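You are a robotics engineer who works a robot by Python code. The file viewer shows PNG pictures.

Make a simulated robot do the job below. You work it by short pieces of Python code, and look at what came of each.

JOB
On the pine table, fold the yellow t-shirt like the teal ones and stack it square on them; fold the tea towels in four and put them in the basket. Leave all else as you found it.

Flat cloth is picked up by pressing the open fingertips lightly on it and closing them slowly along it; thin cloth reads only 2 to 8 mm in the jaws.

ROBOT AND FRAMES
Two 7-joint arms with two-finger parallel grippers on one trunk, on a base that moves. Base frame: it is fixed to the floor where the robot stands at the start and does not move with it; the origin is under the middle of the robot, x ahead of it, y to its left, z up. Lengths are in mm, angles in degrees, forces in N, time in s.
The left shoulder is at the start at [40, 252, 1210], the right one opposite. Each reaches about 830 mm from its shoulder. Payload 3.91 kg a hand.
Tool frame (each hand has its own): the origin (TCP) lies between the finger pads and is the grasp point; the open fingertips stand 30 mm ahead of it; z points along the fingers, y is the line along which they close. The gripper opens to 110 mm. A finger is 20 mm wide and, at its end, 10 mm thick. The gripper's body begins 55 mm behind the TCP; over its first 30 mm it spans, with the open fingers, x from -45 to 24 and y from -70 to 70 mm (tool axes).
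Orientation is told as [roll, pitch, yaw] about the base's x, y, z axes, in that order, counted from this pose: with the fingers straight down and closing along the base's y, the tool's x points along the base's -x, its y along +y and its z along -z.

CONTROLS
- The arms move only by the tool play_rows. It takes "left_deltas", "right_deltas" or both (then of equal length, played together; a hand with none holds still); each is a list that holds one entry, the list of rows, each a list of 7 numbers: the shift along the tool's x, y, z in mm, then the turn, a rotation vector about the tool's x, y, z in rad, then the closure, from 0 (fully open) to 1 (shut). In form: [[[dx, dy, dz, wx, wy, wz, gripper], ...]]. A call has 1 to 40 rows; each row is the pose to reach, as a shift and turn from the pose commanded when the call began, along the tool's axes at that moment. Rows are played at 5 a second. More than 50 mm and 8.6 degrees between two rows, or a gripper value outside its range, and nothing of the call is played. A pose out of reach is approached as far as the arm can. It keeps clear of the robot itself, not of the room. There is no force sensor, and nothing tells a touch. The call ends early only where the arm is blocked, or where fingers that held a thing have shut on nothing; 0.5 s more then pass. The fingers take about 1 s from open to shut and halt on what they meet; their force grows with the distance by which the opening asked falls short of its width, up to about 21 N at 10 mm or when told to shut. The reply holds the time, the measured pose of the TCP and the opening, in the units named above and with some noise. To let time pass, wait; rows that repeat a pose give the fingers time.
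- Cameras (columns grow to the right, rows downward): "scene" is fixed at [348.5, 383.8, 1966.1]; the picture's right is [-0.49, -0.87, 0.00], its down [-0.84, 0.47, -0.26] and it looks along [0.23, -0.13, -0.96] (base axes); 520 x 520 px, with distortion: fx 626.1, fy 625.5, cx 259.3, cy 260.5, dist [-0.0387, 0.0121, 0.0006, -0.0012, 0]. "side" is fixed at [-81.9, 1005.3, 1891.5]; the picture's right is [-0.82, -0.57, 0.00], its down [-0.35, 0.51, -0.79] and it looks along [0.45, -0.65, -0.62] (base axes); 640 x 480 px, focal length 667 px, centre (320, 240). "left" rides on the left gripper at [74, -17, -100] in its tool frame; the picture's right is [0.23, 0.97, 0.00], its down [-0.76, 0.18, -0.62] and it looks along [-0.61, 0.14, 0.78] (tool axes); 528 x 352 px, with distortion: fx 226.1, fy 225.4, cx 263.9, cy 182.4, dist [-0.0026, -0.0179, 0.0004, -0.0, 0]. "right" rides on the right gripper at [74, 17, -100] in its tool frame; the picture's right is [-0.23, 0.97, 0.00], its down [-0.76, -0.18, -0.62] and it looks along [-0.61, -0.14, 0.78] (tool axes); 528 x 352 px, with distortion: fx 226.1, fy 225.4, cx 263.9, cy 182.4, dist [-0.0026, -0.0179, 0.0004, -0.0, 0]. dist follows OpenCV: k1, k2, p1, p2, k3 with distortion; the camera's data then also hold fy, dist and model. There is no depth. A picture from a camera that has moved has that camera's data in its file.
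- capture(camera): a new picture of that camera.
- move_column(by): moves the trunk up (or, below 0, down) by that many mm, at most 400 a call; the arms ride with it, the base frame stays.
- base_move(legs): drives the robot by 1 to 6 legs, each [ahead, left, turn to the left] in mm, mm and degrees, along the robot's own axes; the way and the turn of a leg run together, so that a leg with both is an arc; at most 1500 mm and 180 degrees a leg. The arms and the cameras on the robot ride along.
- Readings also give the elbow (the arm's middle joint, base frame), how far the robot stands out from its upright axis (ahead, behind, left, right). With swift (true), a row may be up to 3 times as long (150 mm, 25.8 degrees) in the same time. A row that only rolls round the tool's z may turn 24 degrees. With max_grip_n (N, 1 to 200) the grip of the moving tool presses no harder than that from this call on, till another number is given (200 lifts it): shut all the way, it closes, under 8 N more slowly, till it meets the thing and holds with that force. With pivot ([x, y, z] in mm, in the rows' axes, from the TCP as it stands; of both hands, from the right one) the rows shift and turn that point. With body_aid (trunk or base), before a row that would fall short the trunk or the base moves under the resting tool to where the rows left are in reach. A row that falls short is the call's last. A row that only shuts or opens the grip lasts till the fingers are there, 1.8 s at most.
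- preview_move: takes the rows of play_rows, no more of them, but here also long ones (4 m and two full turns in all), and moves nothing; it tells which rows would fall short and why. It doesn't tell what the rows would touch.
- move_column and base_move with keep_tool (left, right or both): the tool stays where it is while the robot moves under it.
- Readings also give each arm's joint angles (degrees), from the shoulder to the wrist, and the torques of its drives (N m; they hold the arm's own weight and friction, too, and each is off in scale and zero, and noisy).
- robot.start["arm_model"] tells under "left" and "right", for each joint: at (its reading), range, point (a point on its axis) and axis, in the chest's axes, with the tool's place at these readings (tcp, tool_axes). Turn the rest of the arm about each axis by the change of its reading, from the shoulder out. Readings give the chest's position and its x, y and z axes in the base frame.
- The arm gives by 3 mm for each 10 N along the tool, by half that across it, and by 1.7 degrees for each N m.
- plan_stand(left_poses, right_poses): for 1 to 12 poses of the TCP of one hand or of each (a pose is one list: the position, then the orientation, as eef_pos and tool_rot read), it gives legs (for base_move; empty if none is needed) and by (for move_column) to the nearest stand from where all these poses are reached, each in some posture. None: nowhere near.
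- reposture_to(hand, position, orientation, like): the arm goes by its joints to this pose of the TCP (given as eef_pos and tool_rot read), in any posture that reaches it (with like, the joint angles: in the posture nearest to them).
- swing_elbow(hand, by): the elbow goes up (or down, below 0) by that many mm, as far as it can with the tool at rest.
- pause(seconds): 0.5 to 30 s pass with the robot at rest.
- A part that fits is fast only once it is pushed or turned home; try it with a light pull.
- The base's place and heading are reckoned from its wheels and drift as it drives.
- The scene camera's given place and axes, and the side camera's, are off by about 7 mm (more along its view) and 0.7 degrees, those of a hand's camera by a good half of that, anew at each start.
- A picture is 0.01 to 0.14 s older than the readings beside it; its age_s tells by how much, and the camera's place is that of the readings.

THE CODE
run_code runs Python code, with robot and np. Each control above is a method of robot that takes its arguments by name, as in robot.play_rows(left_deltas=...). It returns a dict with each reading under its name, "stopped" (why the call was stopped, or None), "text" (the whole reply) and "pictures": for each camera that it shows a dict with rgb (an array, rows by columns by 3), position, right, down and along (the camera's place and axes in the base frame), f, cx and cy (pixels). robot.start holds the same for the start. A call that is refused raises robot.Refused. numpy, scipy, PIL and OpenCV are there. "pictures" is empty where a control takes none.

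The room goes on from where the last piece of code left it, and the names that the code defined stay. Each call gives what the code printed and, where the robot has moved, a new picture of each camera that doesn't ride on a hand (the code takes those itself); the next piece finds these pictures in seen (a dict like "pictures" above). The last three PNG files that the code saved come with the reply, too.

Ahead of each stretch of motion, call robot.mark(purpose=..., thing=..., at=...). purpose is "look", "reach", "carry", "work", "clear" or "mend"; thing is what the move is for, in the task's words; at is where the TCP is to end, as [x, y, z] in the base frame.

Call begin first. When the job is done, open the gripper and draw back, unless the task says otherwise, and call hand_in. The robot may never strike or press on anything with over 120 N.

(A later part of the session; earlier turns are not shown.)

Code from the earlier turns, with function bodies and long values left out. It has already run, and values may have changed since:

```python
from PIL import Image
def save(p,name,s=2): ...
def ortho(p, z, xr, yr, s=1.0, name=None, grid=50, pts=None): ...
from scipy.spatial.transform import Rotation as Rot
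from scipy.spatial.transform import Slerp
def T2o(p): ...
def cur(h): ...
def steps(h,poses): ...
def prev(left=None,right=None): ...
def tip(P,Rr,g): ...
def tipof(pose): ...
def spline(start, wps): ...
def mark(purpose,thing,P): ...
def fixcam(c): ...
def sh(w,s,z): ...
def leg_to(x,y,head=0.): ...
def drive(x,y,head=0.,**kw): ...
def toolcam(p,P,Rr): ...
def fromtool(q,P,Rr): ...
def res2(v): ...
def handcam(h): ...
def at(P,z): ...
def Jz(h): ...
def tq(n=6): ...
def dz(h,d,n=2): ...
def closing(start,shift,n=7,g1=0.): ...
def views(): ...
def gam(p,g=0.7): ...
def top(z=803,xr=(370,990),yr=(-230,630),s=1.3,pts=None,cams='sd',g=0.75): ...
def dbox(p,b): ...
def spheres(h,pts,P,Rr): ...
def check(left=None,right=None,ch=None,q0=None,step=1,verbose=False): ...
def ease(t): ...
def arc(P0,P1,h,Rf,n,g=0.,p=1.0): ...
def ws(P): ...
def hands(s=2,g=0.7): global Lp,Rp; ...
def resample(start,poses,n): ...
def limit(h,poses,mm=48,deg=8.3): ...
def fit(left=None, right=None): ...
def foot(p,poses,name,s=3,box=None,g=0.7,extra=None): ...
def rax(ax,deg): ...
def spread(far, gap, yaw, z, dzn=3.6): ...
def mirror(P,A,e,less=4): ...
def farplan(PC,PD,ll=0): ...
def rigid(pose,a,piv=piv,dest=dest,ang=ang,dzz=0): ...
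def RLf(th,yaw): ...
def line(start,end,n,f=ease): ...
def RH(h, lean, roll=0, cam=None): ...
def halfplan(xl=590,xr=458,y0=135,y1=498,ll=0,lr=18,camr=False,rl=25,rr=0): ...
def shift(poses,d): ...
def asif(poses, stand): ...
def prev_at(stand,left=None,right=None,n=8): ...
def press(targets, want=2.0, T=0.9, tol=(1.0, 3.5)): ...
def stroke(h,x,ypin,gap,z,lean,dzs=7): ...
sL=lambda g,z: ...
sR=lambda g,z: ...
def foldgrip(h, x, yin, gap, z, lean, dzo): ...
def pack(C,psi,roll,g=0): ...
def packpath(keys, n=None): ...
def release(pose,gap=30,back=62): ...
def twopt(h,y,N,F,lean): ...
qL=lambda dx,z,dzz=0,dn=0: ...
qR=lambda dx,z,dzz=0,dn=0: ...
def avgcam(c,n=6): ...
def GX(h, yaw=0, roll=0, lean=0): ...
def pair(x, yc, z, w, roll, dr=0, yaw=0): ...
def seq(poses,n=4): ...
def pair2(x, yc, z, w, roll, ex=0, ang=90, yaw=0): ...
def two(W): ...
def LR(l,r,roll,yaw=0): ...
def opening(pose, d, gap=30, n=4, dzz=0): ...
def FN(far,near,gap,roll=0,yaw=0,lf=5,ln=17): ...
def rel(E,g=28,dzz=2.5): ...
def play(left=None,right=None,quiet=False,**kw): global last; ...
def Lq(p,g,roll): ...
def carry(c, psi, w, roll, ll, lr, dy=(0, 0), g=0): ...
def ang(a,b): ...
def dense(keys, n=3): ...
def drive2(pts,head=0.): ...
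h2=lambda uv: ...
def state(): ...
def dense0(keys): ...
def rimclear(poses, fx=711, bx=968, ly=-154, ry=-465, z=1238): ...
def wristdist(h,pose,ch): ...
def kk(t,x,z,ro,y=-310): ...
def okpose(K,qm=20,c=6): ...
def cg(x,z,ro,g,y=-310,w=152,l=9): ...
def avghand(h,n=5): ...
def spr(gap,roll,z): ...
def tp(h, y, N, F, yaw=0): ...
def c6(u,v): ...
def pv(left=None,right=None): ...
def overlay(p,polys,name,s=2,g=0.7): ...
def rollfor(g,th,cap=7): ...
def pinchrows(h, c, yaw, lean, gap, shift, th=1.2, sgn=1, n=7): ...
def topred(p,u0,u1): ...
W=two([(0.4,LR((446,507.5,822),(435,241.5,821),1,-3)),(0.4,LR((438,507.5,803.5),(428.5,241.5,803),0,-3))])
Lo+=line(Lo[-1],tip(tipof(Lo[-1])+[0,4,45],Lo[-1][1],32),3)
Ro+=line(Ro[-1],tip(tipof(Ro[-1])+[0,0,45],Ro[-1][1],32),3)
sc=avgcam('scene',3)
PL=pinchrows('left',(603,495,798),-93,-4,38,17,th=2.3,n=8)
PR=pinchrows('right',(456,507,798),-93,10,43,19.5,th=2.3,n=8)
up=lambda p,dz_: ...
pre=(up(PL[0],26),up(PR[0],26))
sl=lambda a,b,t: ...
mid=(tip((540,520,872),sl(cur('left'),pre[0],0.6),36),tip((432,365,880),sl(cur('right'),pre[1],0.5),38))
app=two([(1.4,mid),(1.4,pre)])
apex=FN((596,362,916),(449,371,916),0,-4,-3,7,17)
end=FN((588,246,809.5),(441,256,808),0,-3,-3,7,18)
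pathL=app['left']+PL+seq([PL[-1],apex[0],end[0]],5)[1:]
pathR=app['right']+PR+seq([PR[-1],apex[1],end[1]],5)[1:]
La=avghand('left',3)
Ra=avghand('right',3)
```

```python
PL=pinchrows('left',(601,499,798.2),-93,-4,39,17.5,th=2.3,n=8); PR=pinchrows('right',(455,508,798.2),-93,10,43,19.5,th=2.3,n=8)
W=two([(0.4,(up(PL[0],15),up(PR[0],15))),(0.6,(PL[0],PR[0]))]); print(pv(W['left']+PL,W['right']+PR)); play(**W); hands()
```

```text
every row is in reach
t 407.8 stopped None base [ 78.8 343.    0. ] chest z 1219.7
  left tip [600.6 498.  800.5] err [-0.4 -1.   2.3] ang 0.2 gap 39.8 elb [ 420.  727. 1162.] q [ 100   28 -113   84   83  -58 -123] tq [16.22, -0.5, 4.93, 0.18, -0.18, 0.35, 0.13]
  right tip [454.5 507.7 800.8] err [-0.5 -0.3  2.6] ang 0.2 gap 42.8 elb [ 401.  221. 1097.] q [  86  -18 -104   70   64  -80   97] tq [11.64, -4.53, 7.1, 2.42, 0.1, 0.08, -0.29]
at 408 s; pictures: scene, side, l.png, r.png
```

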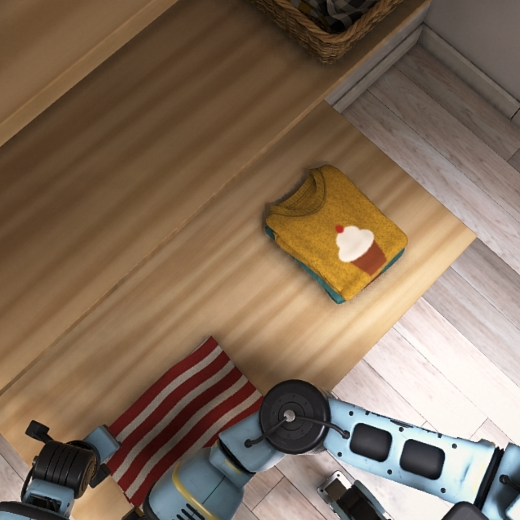

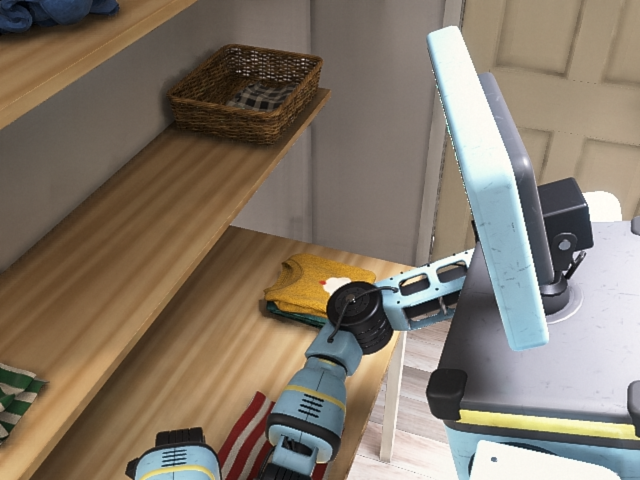

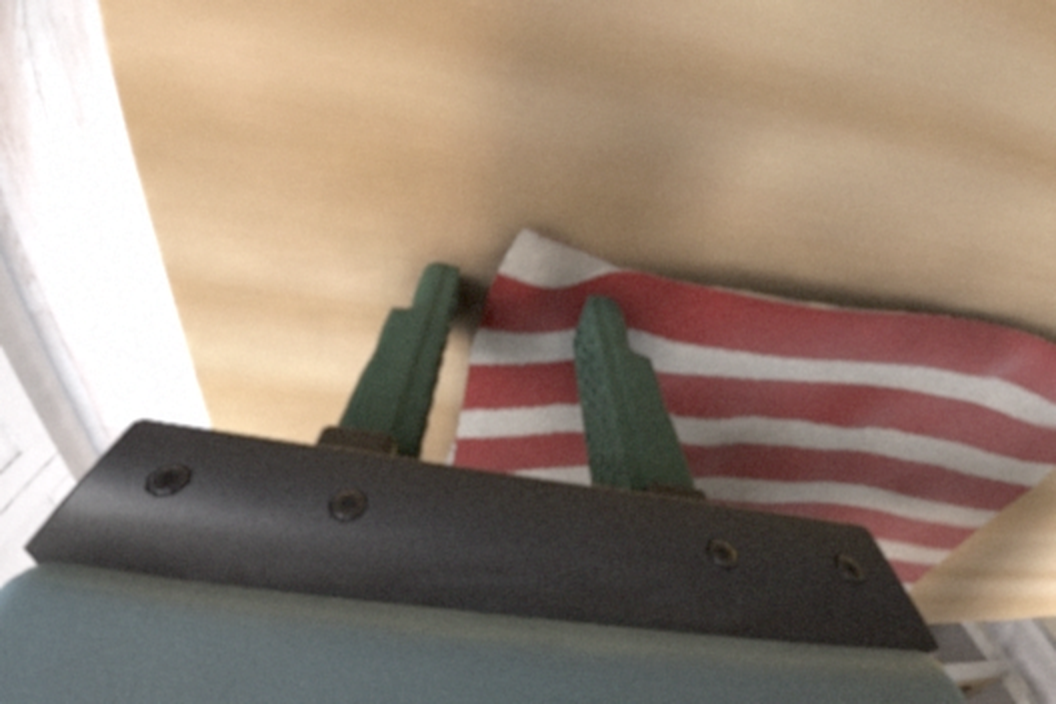

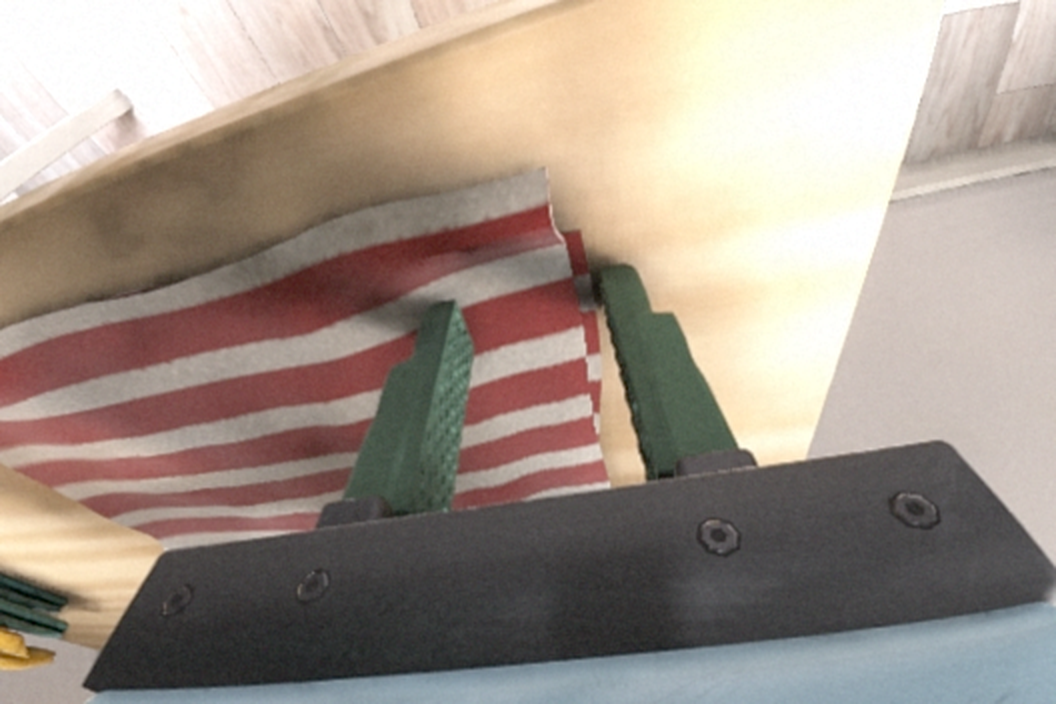

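```python
play(left=PL[1:]+[PL[-1]],right=PR[1:]+[PR[-1]])
mark('work','tea towel',(596,362,946))
a1=FN((599,455,833),(453,462,833),0,3,-3,4,11)
play(**two([(0.8,a1)])); hands()
```

```text
t 409.9 stopped None base [ 78.8 343.    0. ] chest z 1219.5
  left tip [599.9 481.3 801.1] err [-0.2 -0.4  2.9] ang 0.3 gap 6.1 elb [ 418.  727. 1156.] q [  99   28 -111   84   84  -56 -124] tq [16.07, -0.74, 5.55, 0.59, -0.15, 0.39, 0.15]
  right tip [453.8 490.7 801.1] err [-0.3  2.1  2.9] ang 0.3 gap 6.5 elb [ 402.  221. 1098.] q [  87  -18 -105   70   64  -84   96] tq [11.06, -3.36, 6.18, 2.25, 0.32, -0.41, -0.28]
t 411.3 stopped None base [ 78.8 343.1   0. ] chest z 1220.3
  left tip [599.  453.8 833.7] err [-0.  -1.   0.7] ang 0.4 gap 3.7 elb [ 430.  705. 1178.] q [ 103   24 -112   86   85  -61 -119] tq [18.35, 0.2, 7.01, -0.11, -0.13, 0.15, 0.04]
  right tip [452.7 462.2 834.2] err [-0.3  0.2  1.2] ang 0.2 gap 6.1 elb [ 424.  173. 1114.] q [  90   -9 -102   85   64  -85  102] tq [13.96, -3.49, 9.23, 3.12, 0.08, -0.29, -0.25]
at 411 s; pictures: scene, side, l.png, r.png
```

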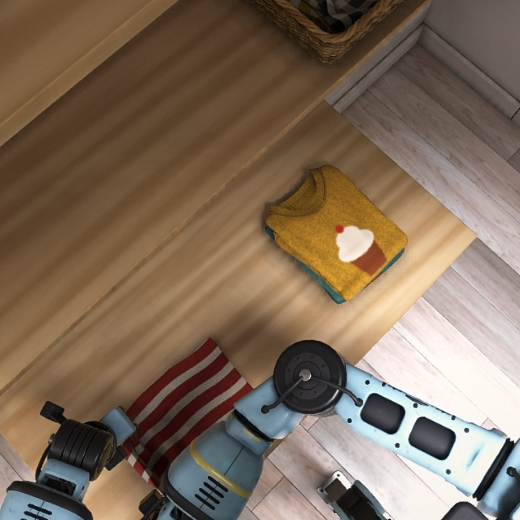

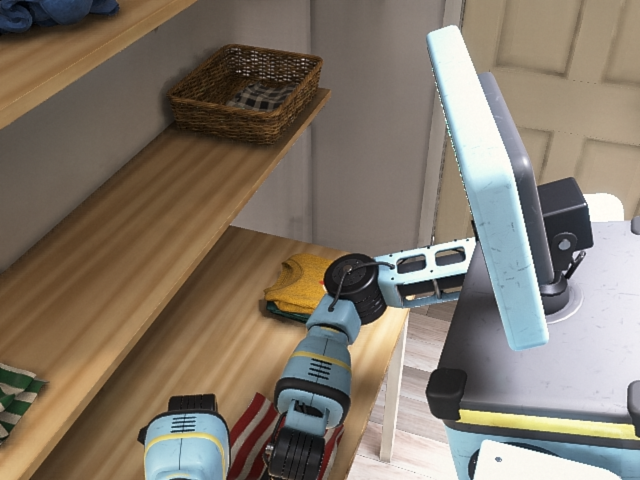

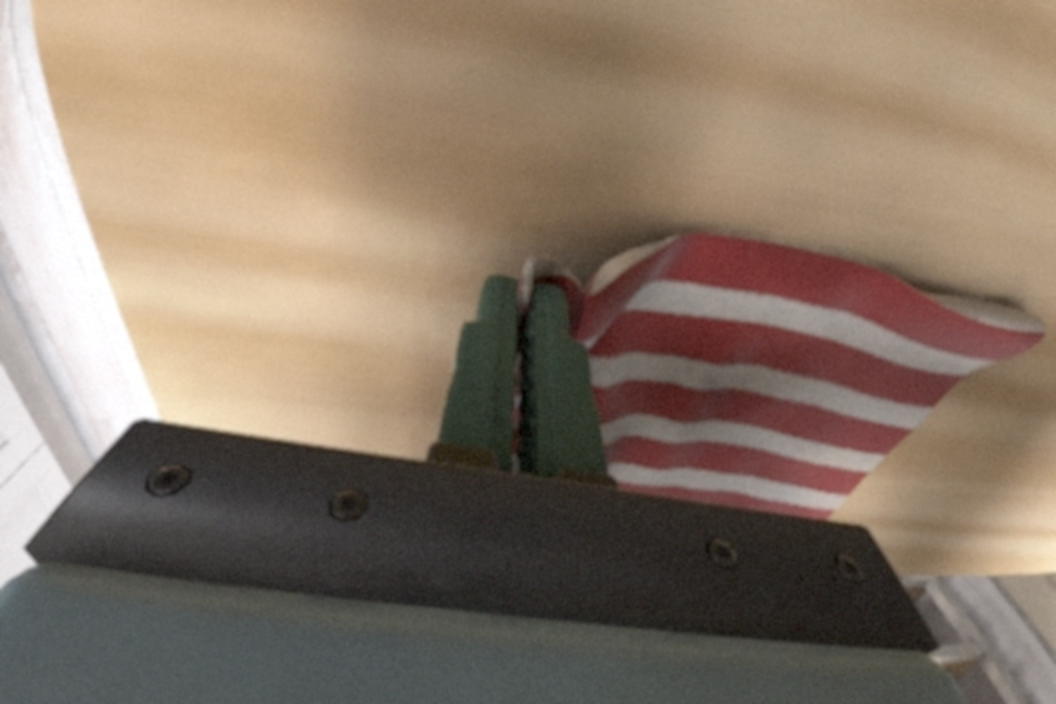

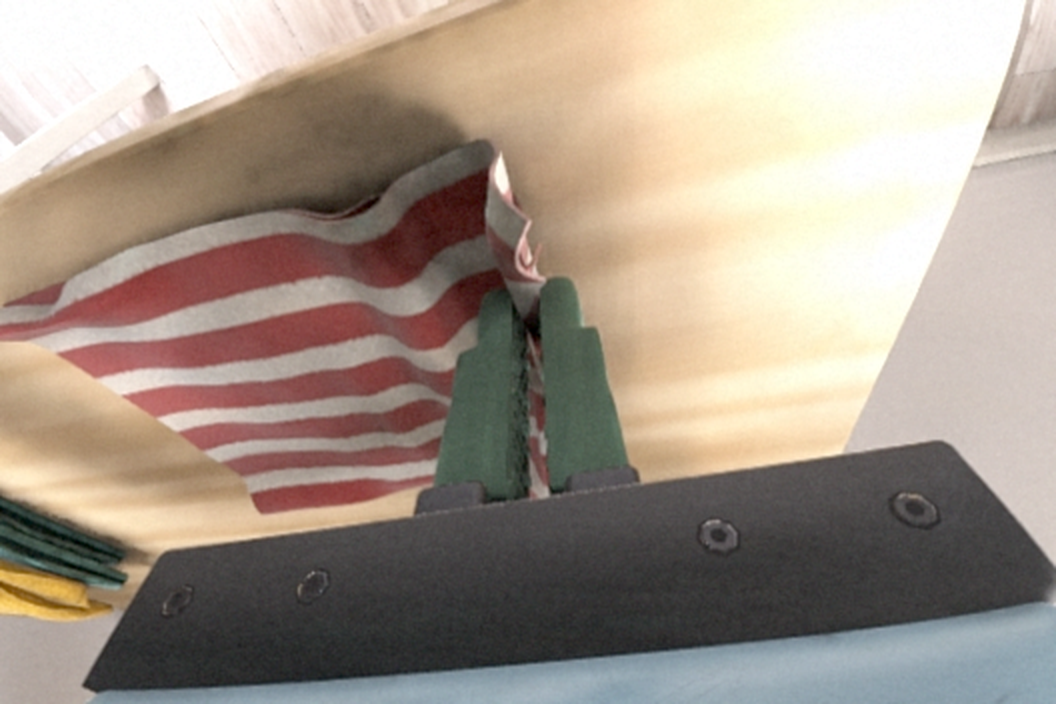

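```python
a2=FN((598,415,890),(451,424,890),0,-1,-3,6,14)
apex=FN((595,364,920),(448,373,920),0,-4,-3,7,17)
m1=FN((590,282,856),(443,291,856),0,-5,-3,7,18)
W=two([(0.6,a2),(0.5,apex),(1.0,m1)]); print(pv(**W)); play(**W)
La=avghand('left',3); Ra=avghand('right',3)
ortho(gam(La,0.8),802,(540,660),(180,400),4,'l.png',grid=10); ortho(gam(Ra,0.8),802,(390,510),(180,400),4,'r.png',grid=10)
Image.fromarray(np.vstack([np.array(Image.open('l.png')),np.array(Image.open('r.png'))])).save('o.png'); hands()
```

```text
every row is in reach
t 413.7 stopped None base [ 78.8 343.1   0. ] chest z 1219.1
  left tip [589.1 281.  856.1] err [-0.9 -0.9  0.1] ang 0.2 gap 3.7 elb [ 443.  529. 1178.] q [ 103   -6 -111   65   86  -72 -108] tq [19.05, 0.4, 5.76, -0.86, -0.58, 0.16, 0.13]
  right tip [443.  291.5 856.2] err [0.1 0.5 0.2] ang 0.1 gap 6.1 elb [ 421.  -21. 1132.] q [  94   24 -106  125   48  -81  111] tq [12.13, -0.72, 8.09, 3.79, 0.0, -0.09, -0.24]
at 414 s; pictures: scene, side, o.png, l.png, r.png
```

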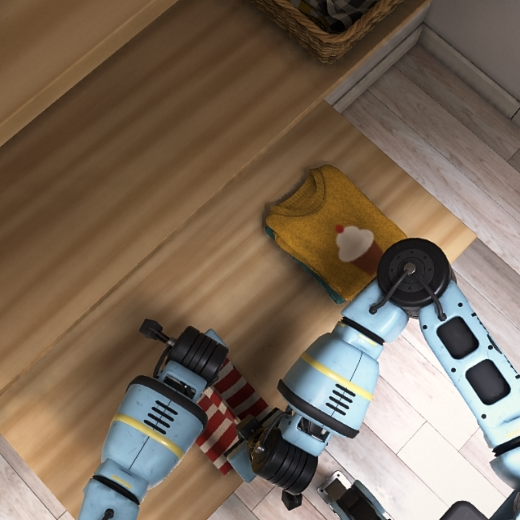

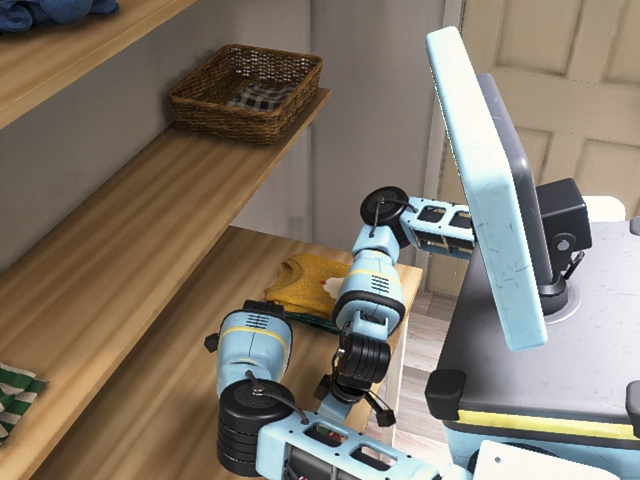

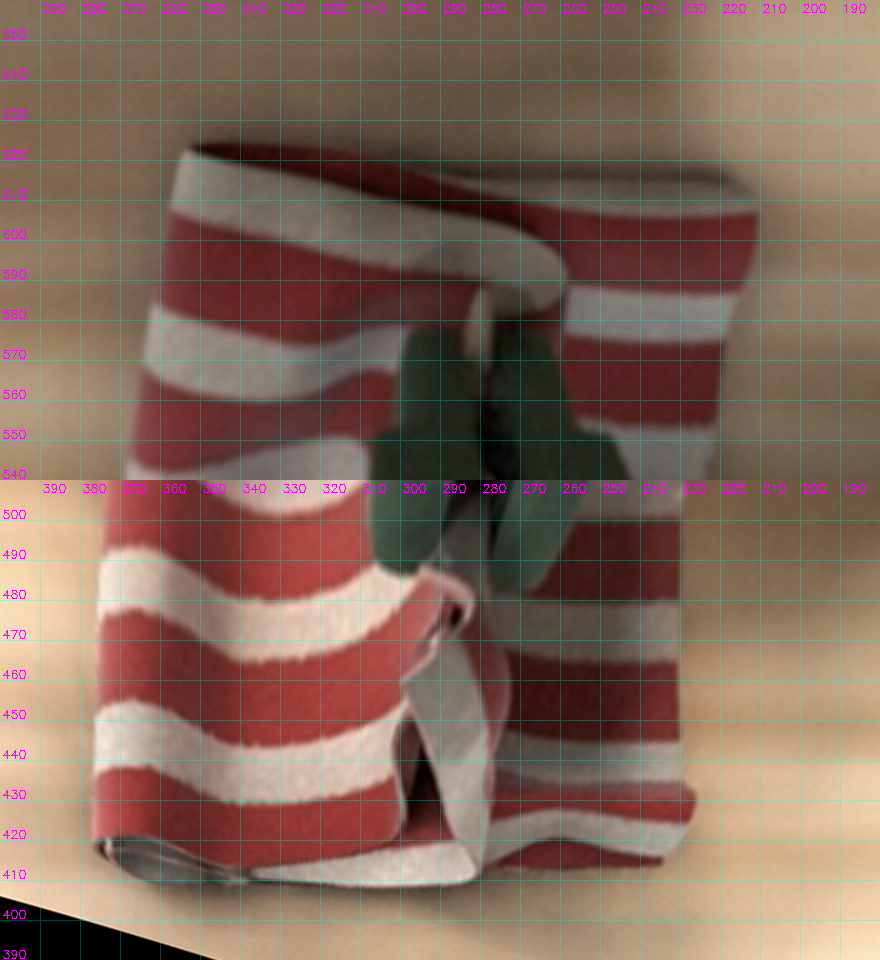

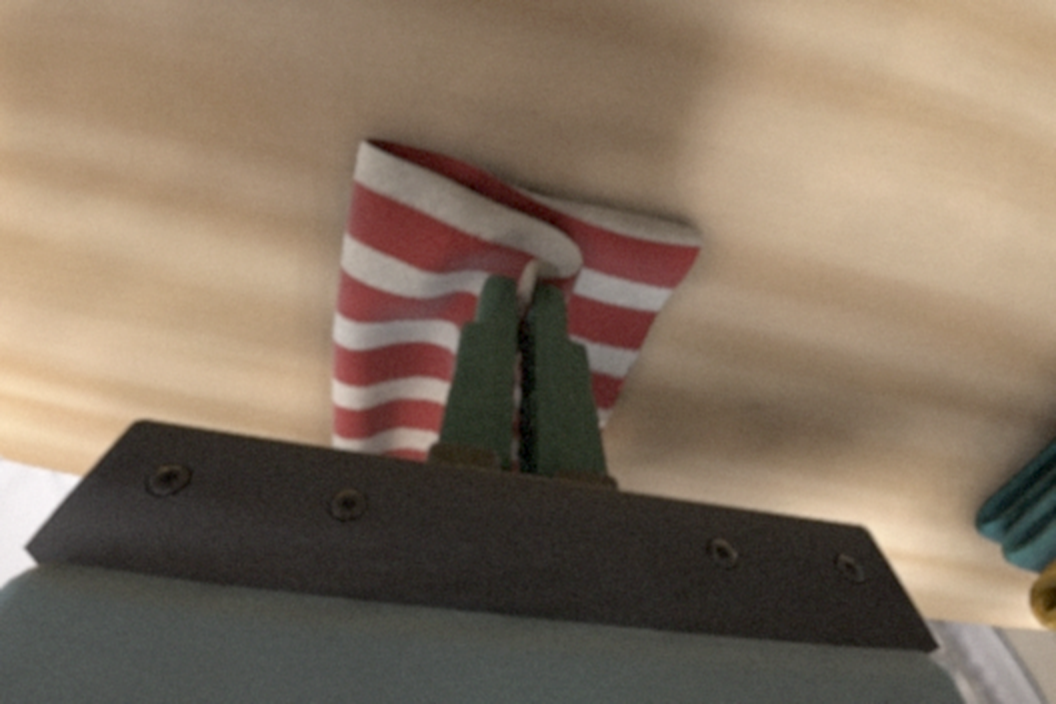

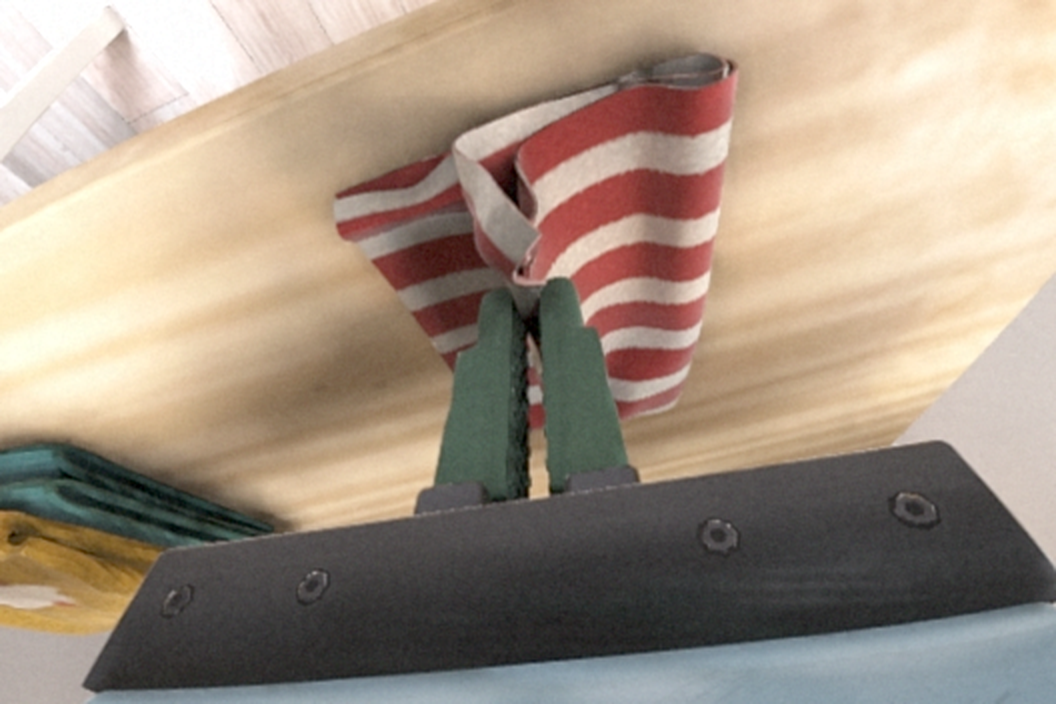

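```python
end=FN((589,247,810),(443,262,808.5),0,-3,-5,7,18)
W=two([(0.8,end)])
o1=FN((588,236,810),(442,252,808.5),26,0,-5,7,18)
o2=FN((586.5,218,811),(440.5,231,809.5),28,4,-5,7,18)
o3=FN((588,228,855),(441,228,855),34,4,-5,5,17)
lin=lambda a,b,n: line(a,b,n,f=lambda t:t)
Ls=lin(end[0],o1[0],3)+lin(o1[0],o2[0],3)+line(o2[0],o3[0],3); Rs=lin(end[1],o1[1],3)+lin(o1[1],o2[1],3)+line(o2[1],o3[1],3)
t=pv(W['left']+Ls,W['right']+Rs); print(t); o=check(W['left']+Ls,W['right']+Rs)
if 'every row' in t:
    play(**W); mark('clear','tea towel',(588,228,885)); play(left=Ls,right=Rs)
    La=avghand('left',3); Ra=avghand('right',3)
    ortho(gam(La,0.8),805,(540,660),(180,400),4,'l.png',grid=10); ortho(gam(Ra,0.8),805,(390,510),(180,400),4,'r.png',grid=10)
    Image.fromarray(np.vstack([np.array(Image.open('l.png')),np.array(Image.open('r.png'))])).save('o.png'); hands()
```

```text
every row is in reach
left ikerr 0.0 {'shelf': (86, 'wrist', 12), 'upper': (408, 'fore', 0), 'wall': (294, 'cam', 12), 'table': (82, 'body', 3), 'basket': (366, 'wrist', 12)} qmin [  95.  -13. -112.   53.   85.  -71. -115.] qmax [ 102.   -7. -106.   64.   89.  -63. -109.]
right ikerr 0.0 {'shelf': (220, 'fore', 0), 'upper': (445, 'fore', 12), 'wall': (503, 'fore', 0), 'table': (80, 'body', 3), 'basket': (244, 'fore', 12)} qmin [  90.   25. -113.  122.   42.  -86.  109.] qmax [  97.   29. -107.  127.   52.  -78.  112.]
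arm-arm (48, 'fore', 'wrist', 5)
t 415.1 stopped None base [ 78.9 343.    0. ] chest z 1219.7
  left tip [589.  246.2 813.4] err [ 0.1 -0.9  3.4] ang 0.3 gap 3.7 elb [ 426.  490. 1142.] q [  96  -13 -111   53   84  -69 -114] tq [14.67, -1.57, 3.52, -0.89, -0.37, 0.57, 0.07]
  right tip [442.3 261.5 808.8] err [-0.7 -0.7  0.3] ang 0.3 gap 6.1 elb [ 408.  -36. 1112.] q [  90   27 -111  122   42  -78  111] tq [11.8, -0.67, 7.51, 4.45, 0.19, -0.05, -0.3]
t 417.4 stopped None base [ 78.8 343.    0. ] chest z 1219.5
  left tip [587.8 226.9 855.9] err [-0.4 -1.1  0.9] ang 0.4 gap 32.6 elb [ 436.  507. 1162.] q [ 100  -10 -106   58   88  -68 -114] tq [18.44, -1.09, 5.8, -0.46, -0.02, 0.04, 0.08]
  right tip [440.  228.3 855.6] err [-1.1  0.2  0.6] ang 0.3 gap 32.3 elb [ 413.  -48. 1145.] q [  96   29 -109  128   52  -86  109] tq [13.0, -0.06, 8.05, 3.24, -0.19, -0.39, -0.25]
at 417 s; pictures: scene, side, o.png, l.png, r.png
```

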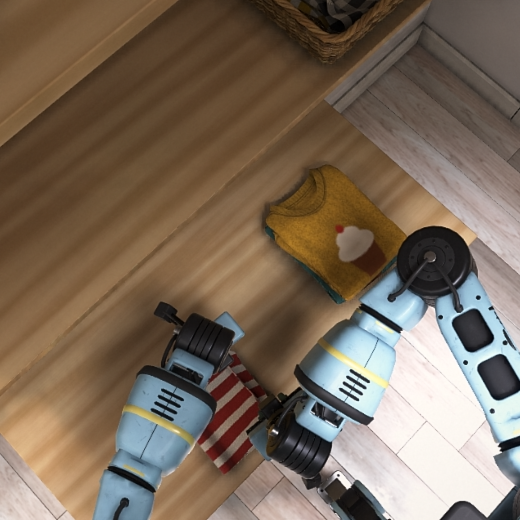

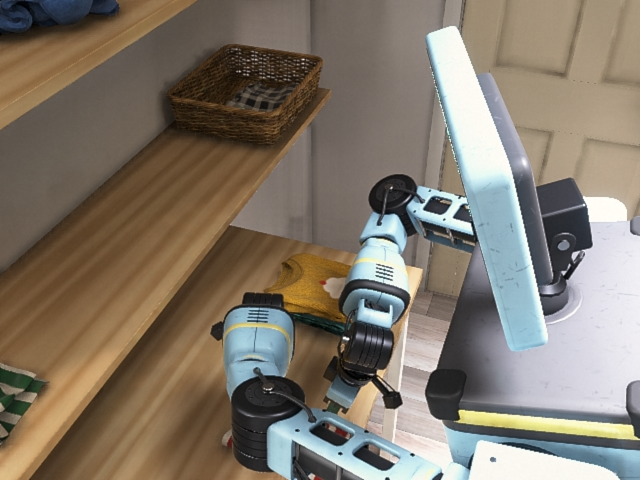

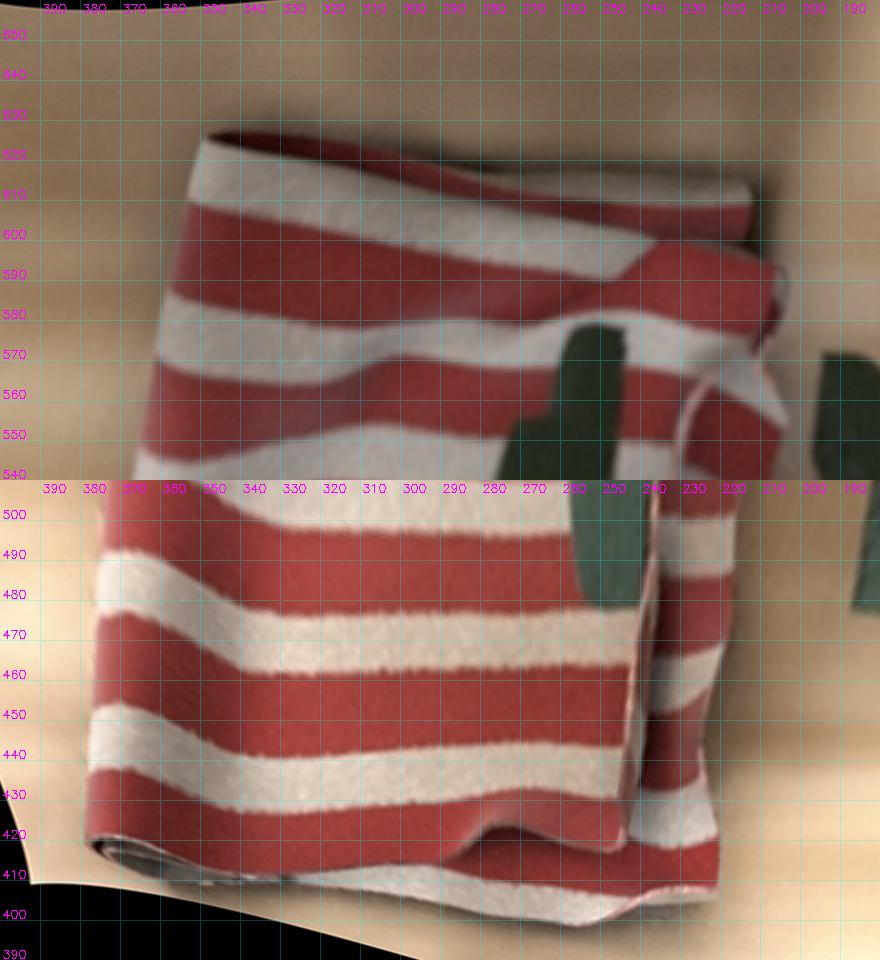

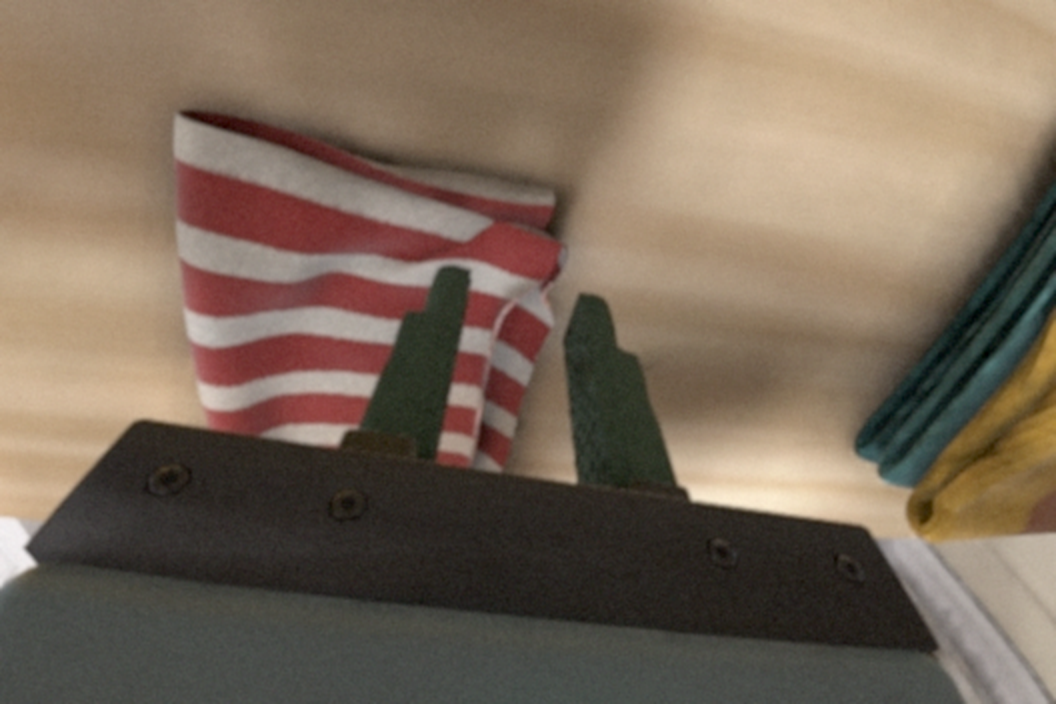

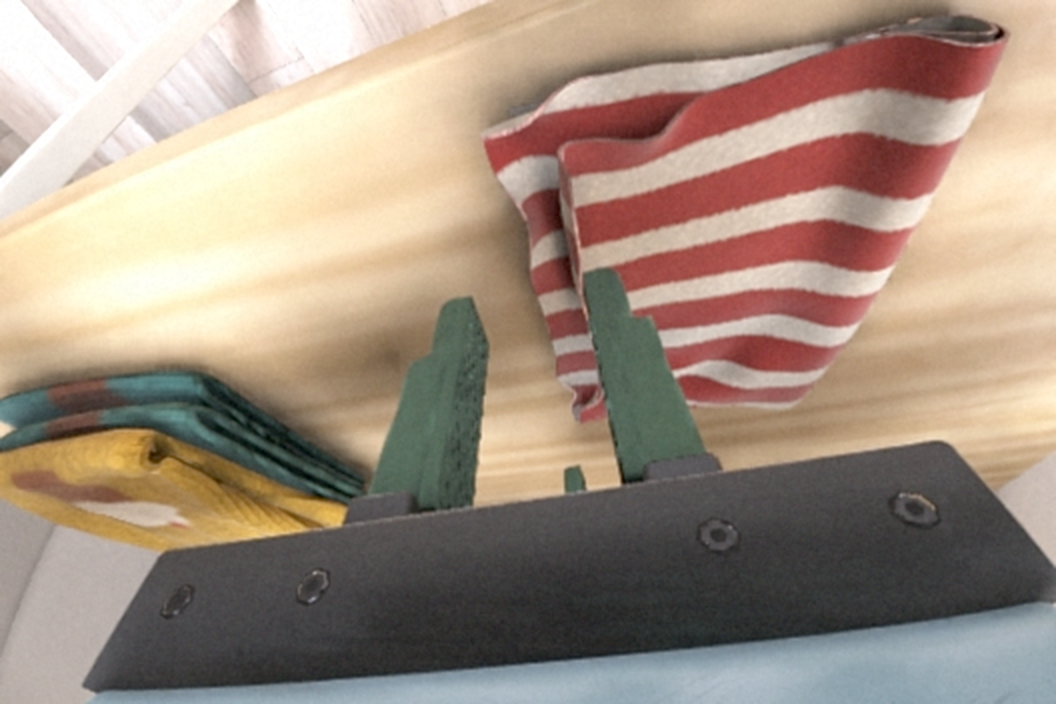

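```python
s0=FN((580,246,832),(441,254,832),14,5,-5,3,17)
s1=FN((578,240,813.5),(440,248,810.5),14,5,-5,3,17)
s2=FN((576,211,811.5),(437,216,809),14,5,-5,3,17)
s3=FN((582,222,850),(439,226,850),24,5,-5,3,16)
W=two([(0.6,s0),(0.4,s1),(0.8,s2),(0.6,s3)]); t=pv(**W); print(t); o=check(**W)
if 'every row' in t:
    mark('work','tea towel',(576,211,841)); play(**W)
    La=avghand('left',3); Ra=avghand('right',3)
    ortho(gam(La,0.8),805,(540,660),(180,400),4,'l.png',grid=10); ortho(gam(Ra,0.8),805,(390,510),(180,400),4,'r.png',grid=10)
    Image.fromarray(np.vstack([np.array(Image.open('l.png')),np.array(Image.open('r.png'))])).save('o.png'); hands()
```

```text
every row is in reach
left ikerr 0.0 {'shelf': (86, 'wrist', 11), 'upper': (422, 'fore', 0), 'wall': (294, 'cam', 0), 'table': (83, 'body', 8), 'basket': (363, 'wrist', 10)} qmin [  94.  -14. -108.   49.   88.  -68. -119.] qmax [  99.   -7. -105.   61.   90.  -65. -115.]
right ikerr 0.0 {'shelf': (218, 'fore', 2), 'upper': (446, 'fore', 11), 'wall': (501, 'fore', 2), 'table': (80, 'body', 8), 'basket': (244, 'fore', 11)} qmin [  92.   23. -114.  120.   46.  -87.  108.] qmax [  96.   29. -109.  126.   53.  -83.  110.]
arm-arm (53, 'fore', 'wrist', 7)
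t 420.4 stopped None base [ 78.9 343.    0. ] chest z 1219.5
  left tip [582.1 221.7 850.1] err [-0.  -0.4  0.1] ang 0.3 gap 24.8 elb [ 433.  504. 1154.] q [  98  -11 -105   56   89  -68 -117] tq [18.68, -1.99, 5.62, -0.31, -0.04, 0.12, 0.06]
  right tip [438.4 225.7 850.8] err [-0.8 -0.3  0.8] ang 0.3 gap 24.5 elb [ 414.  -45. 1146.] q [  97   29 -110  127   53  -86  109] tq [12.84, 0.65, 8.02, 3.19, -0.31, -0.27, -0.28]
at 420 s; pictures: scene, side, o.png, l.png, r.png
```

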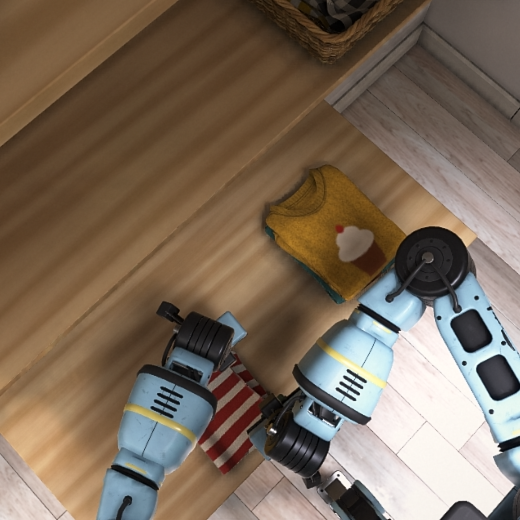

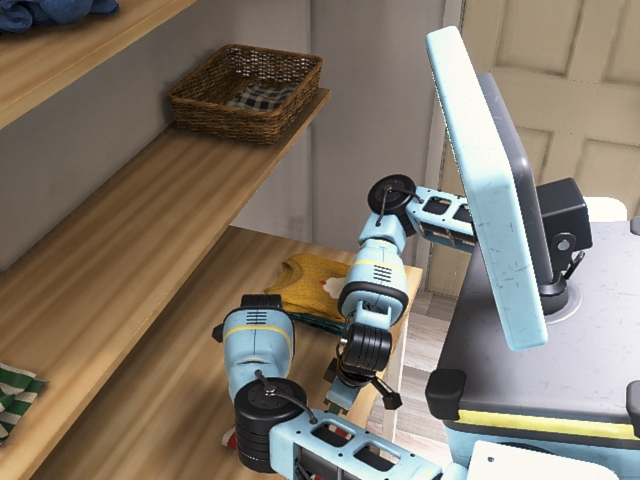

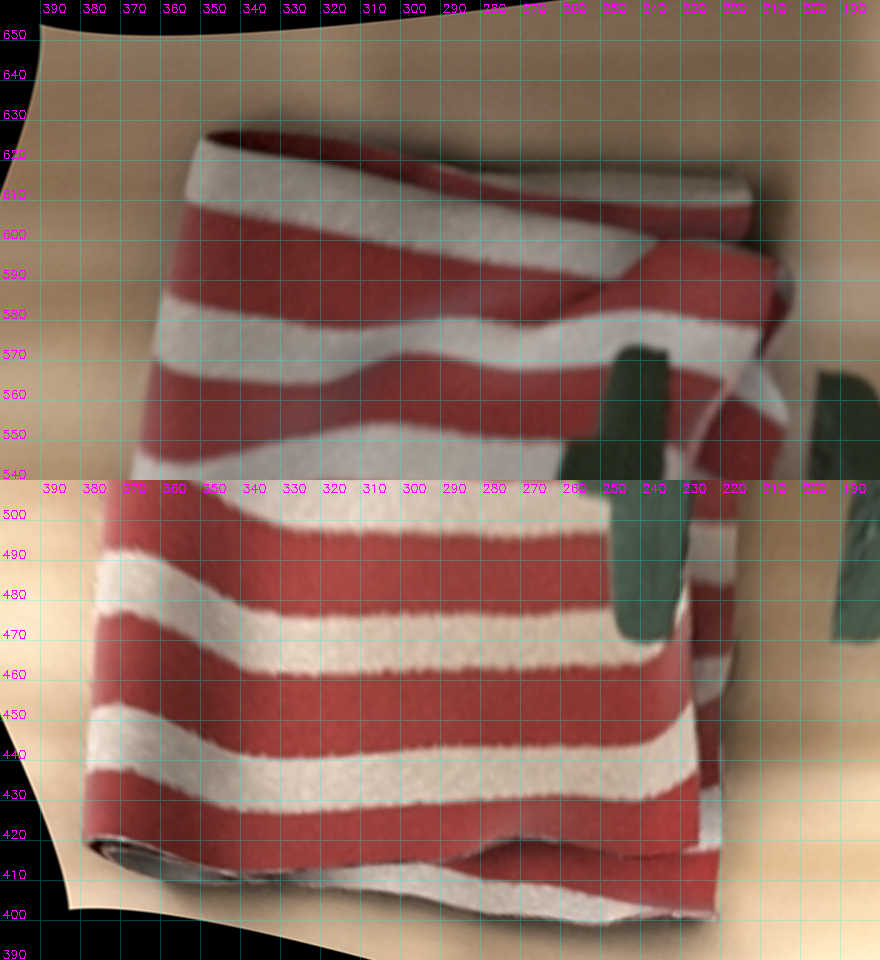

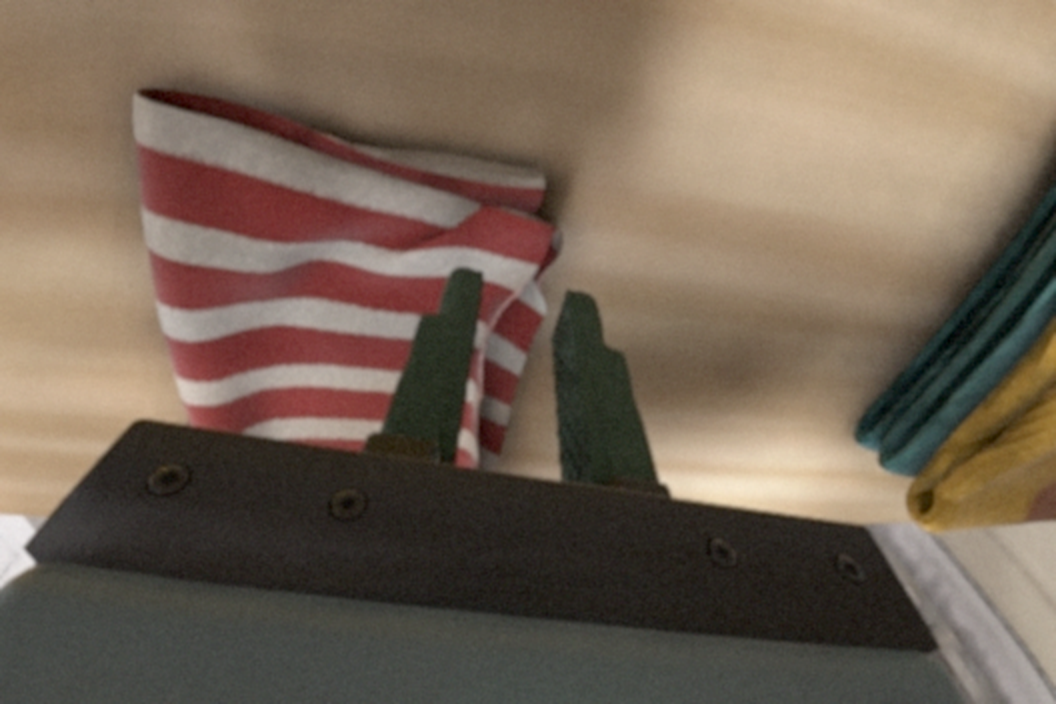

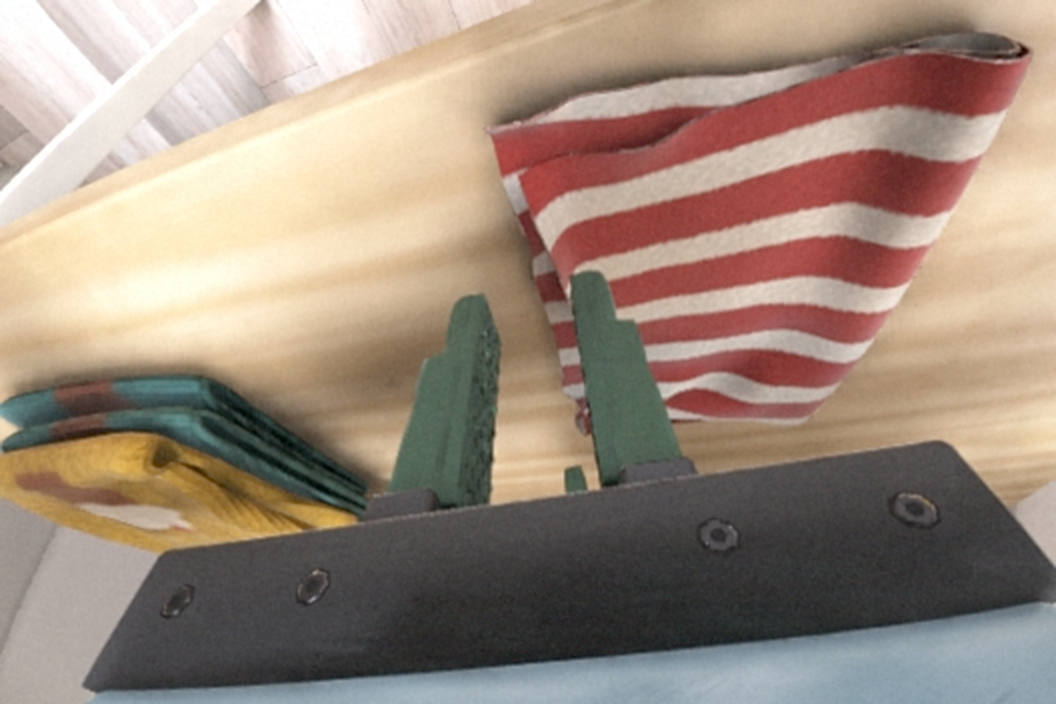

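```python
def rollfor(g,th): return min(7 if th<3 else 9,np.degrees(np.arcsin(th/(g+10))))
PL=pinchrows('left',(596,337,799.8),-98,-4,46,19,th=4.5,n=8); PR=pinchrows('right',(445,357,799.6),-98,10,46,19,th=4.5,n=8)
pre=(up(PL[0],40),up(PR[0],40))
W=two([(1.2,pre)]); o=check(W['left']+PL,W['right']+PR); print(pv(W['left']+PL,W['right']+PR))
mark('reach','tea towel',(596,337,830)); play(**W)
La=avghand('left',3); Ra=avghand('right',3)
ortho(gam(La,0.8),806,(550,650),(290,400),6,'l.png',grid=10); ortho(gam(Ra,0.8),806,(395,495),(290,400),6,'r.png',grid=10)
Image.fromarray(np.vstack([np.array(Image.open('l.png')),np.array(Image.open('r.png'))])).save('o.png')
```

```text
left ikerr 0.0 {'shelf': (81, 'wrist', 5), 'upper': (413, 'fore', 5), 'wall': (282, 'cam', 5), 'table': (67, 'body', 11), 'basket': (371, 'wrist', 0)} qmin [  95.   -9. -109.   58.   85.  -68. -122.] qmax [ 100.    8. -105.   75.   89.  -58. -117.]
right ikerr 0.0 {'shelf': (202, 'fore', 4), 'upper': (445, 'fore', 0), 'wall': (485, 'fore', 4), 'table': (68, 'body', 11), 'basket': (244, 'fore', 0)} qmin [  89.    5. -109.   99.   54.  -87.  108.] qmax [  96.   27. -103.  125.   63.  -84.  110.]
arm-arm (31, 'fore', 'wrist', 9)
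every row is in reach
t 422.2 stopped None base [ 78.9 343.    0. ] chest z 1219.9
  left tip [595.5 336.1 840.2] err [-0.4 -0.8  0.4] ang 0.2 gap 46.9 elb [ 448.  611. 1167.] q [ 101    8 -109   74   88  -64 -120] tq [18.38, 0.15, 6.69, 0.2, -0.14, 0.18, 0.12]
  right tip [444.6 357.4 840.1] err [-0.4  0.3  0.6] ang 0.2 gap 46.9 elb [ 437.   79. 1122.] q [  93    7 -103  104   64  -87  109] tq [14.47, -0.76, 9.12, 3.18, -0.13, -0.26, -0.29]
at 422 s; pictures: scene, side, l.png, r.png, o.png
```

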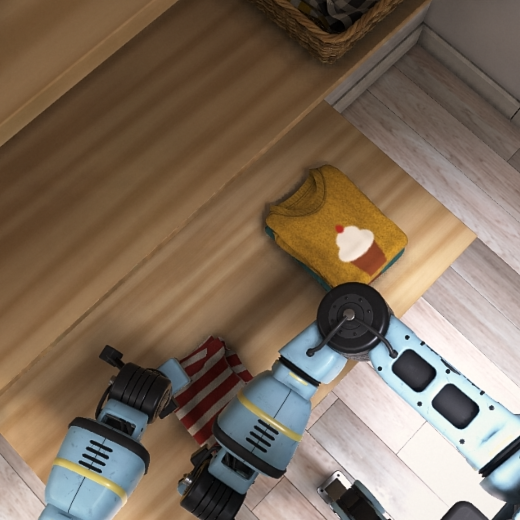

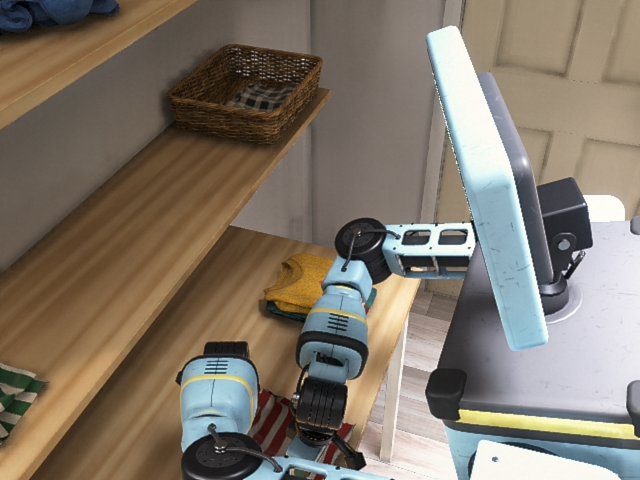

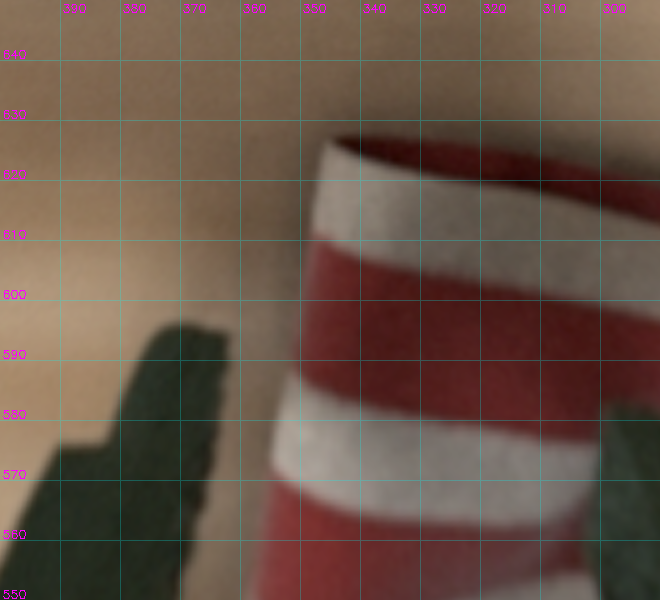

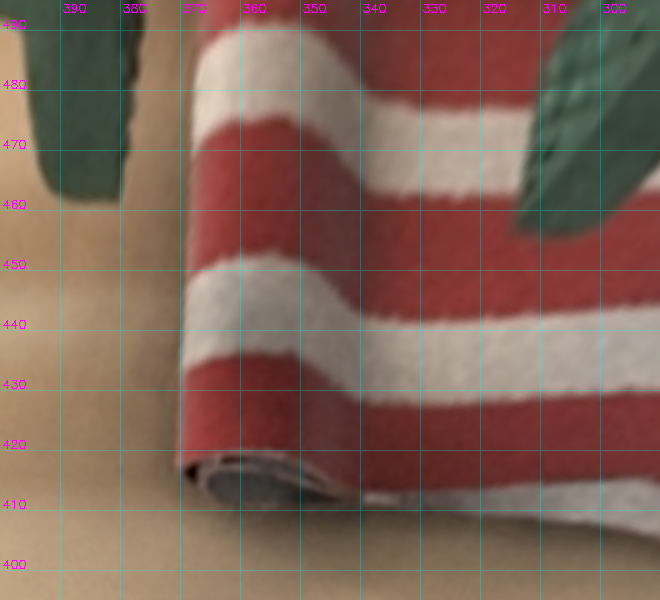

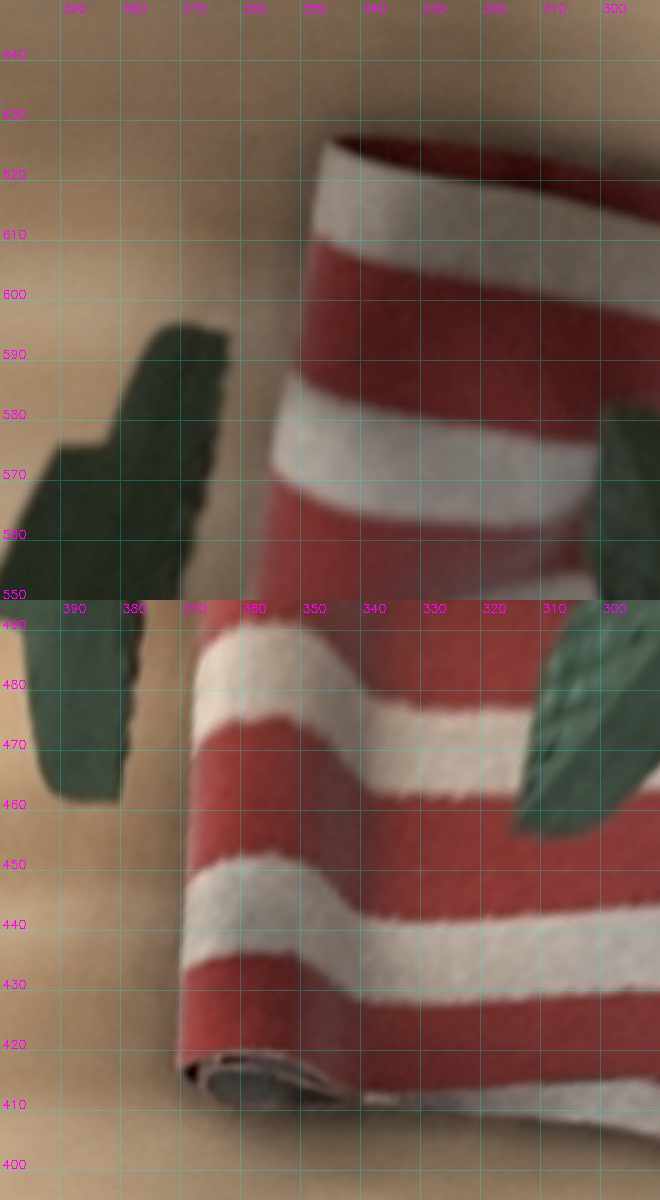

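```python
PL=pinchrows('left',(596,333,799.8),-97,-4,46,19,th=4.5,n=8); PR=pinchrows('right',(443,351.5,799.6),-97,10,46,19,th=4.5,n=8)
W=two([(0.5,(up(PL[0],22),up(PR[0],22))),(0.7,(PL[0],PR[0]))]); play(**W)
play(left=PL[1:]+[PL[-1]],right=PR[1:]+[PR[-1]]); hands()
```

```text
t 423.9 stopped None base [ 78.8 343.    0. ] chest z 1220.1
  left tip [595.9 332.1 802.3] err [-0.1 -0.9  2.5] ang 0.3 gap 46.9 elb [ 443.  599. 1141.] q [  96    6 -109   69   86  -61 -120] tq [16.82, -1.49, 4.72, 0.65, 0.03, 0.16, 0.15]
  right tip [442.7 351.7 801.7] err [-0.3  0.2  2.1] ang 0.2 gap 46.9 elb [ 430.   78. 1100.] q [  89    7 -106  102   59  -84  108] tq [11.93, -1.43, 7.61, 3.27, -0.17, 0.22, -0.26]
t 426.0 stopped None base [ 78.9 343.    0. ] chest z 1219.8
  left tip [593.  314.5 802.2] err [-0.8  0.3  2.4] ang 0.3 gap 12.2 elb [ 441.  600. 1134.] q [  95    6 -107   69   86  -59 -121] tq [16.13, -2.44, 5.69, 0.85, 0.07, 0.8, 0.12]
  right tip [440.5 334.8 802.7] err [-0.3  2.   3.1] ang 0.3 gap 12.2 elb [ 431.   77. 1103.] q [  90    7 -107  102   61  -87  108] tq [11.73, -0.78, 6.7, 2.81, 0.26, -0.45, -0.28]
at 426 s; pictures: scene, side, l.png, r.png
```

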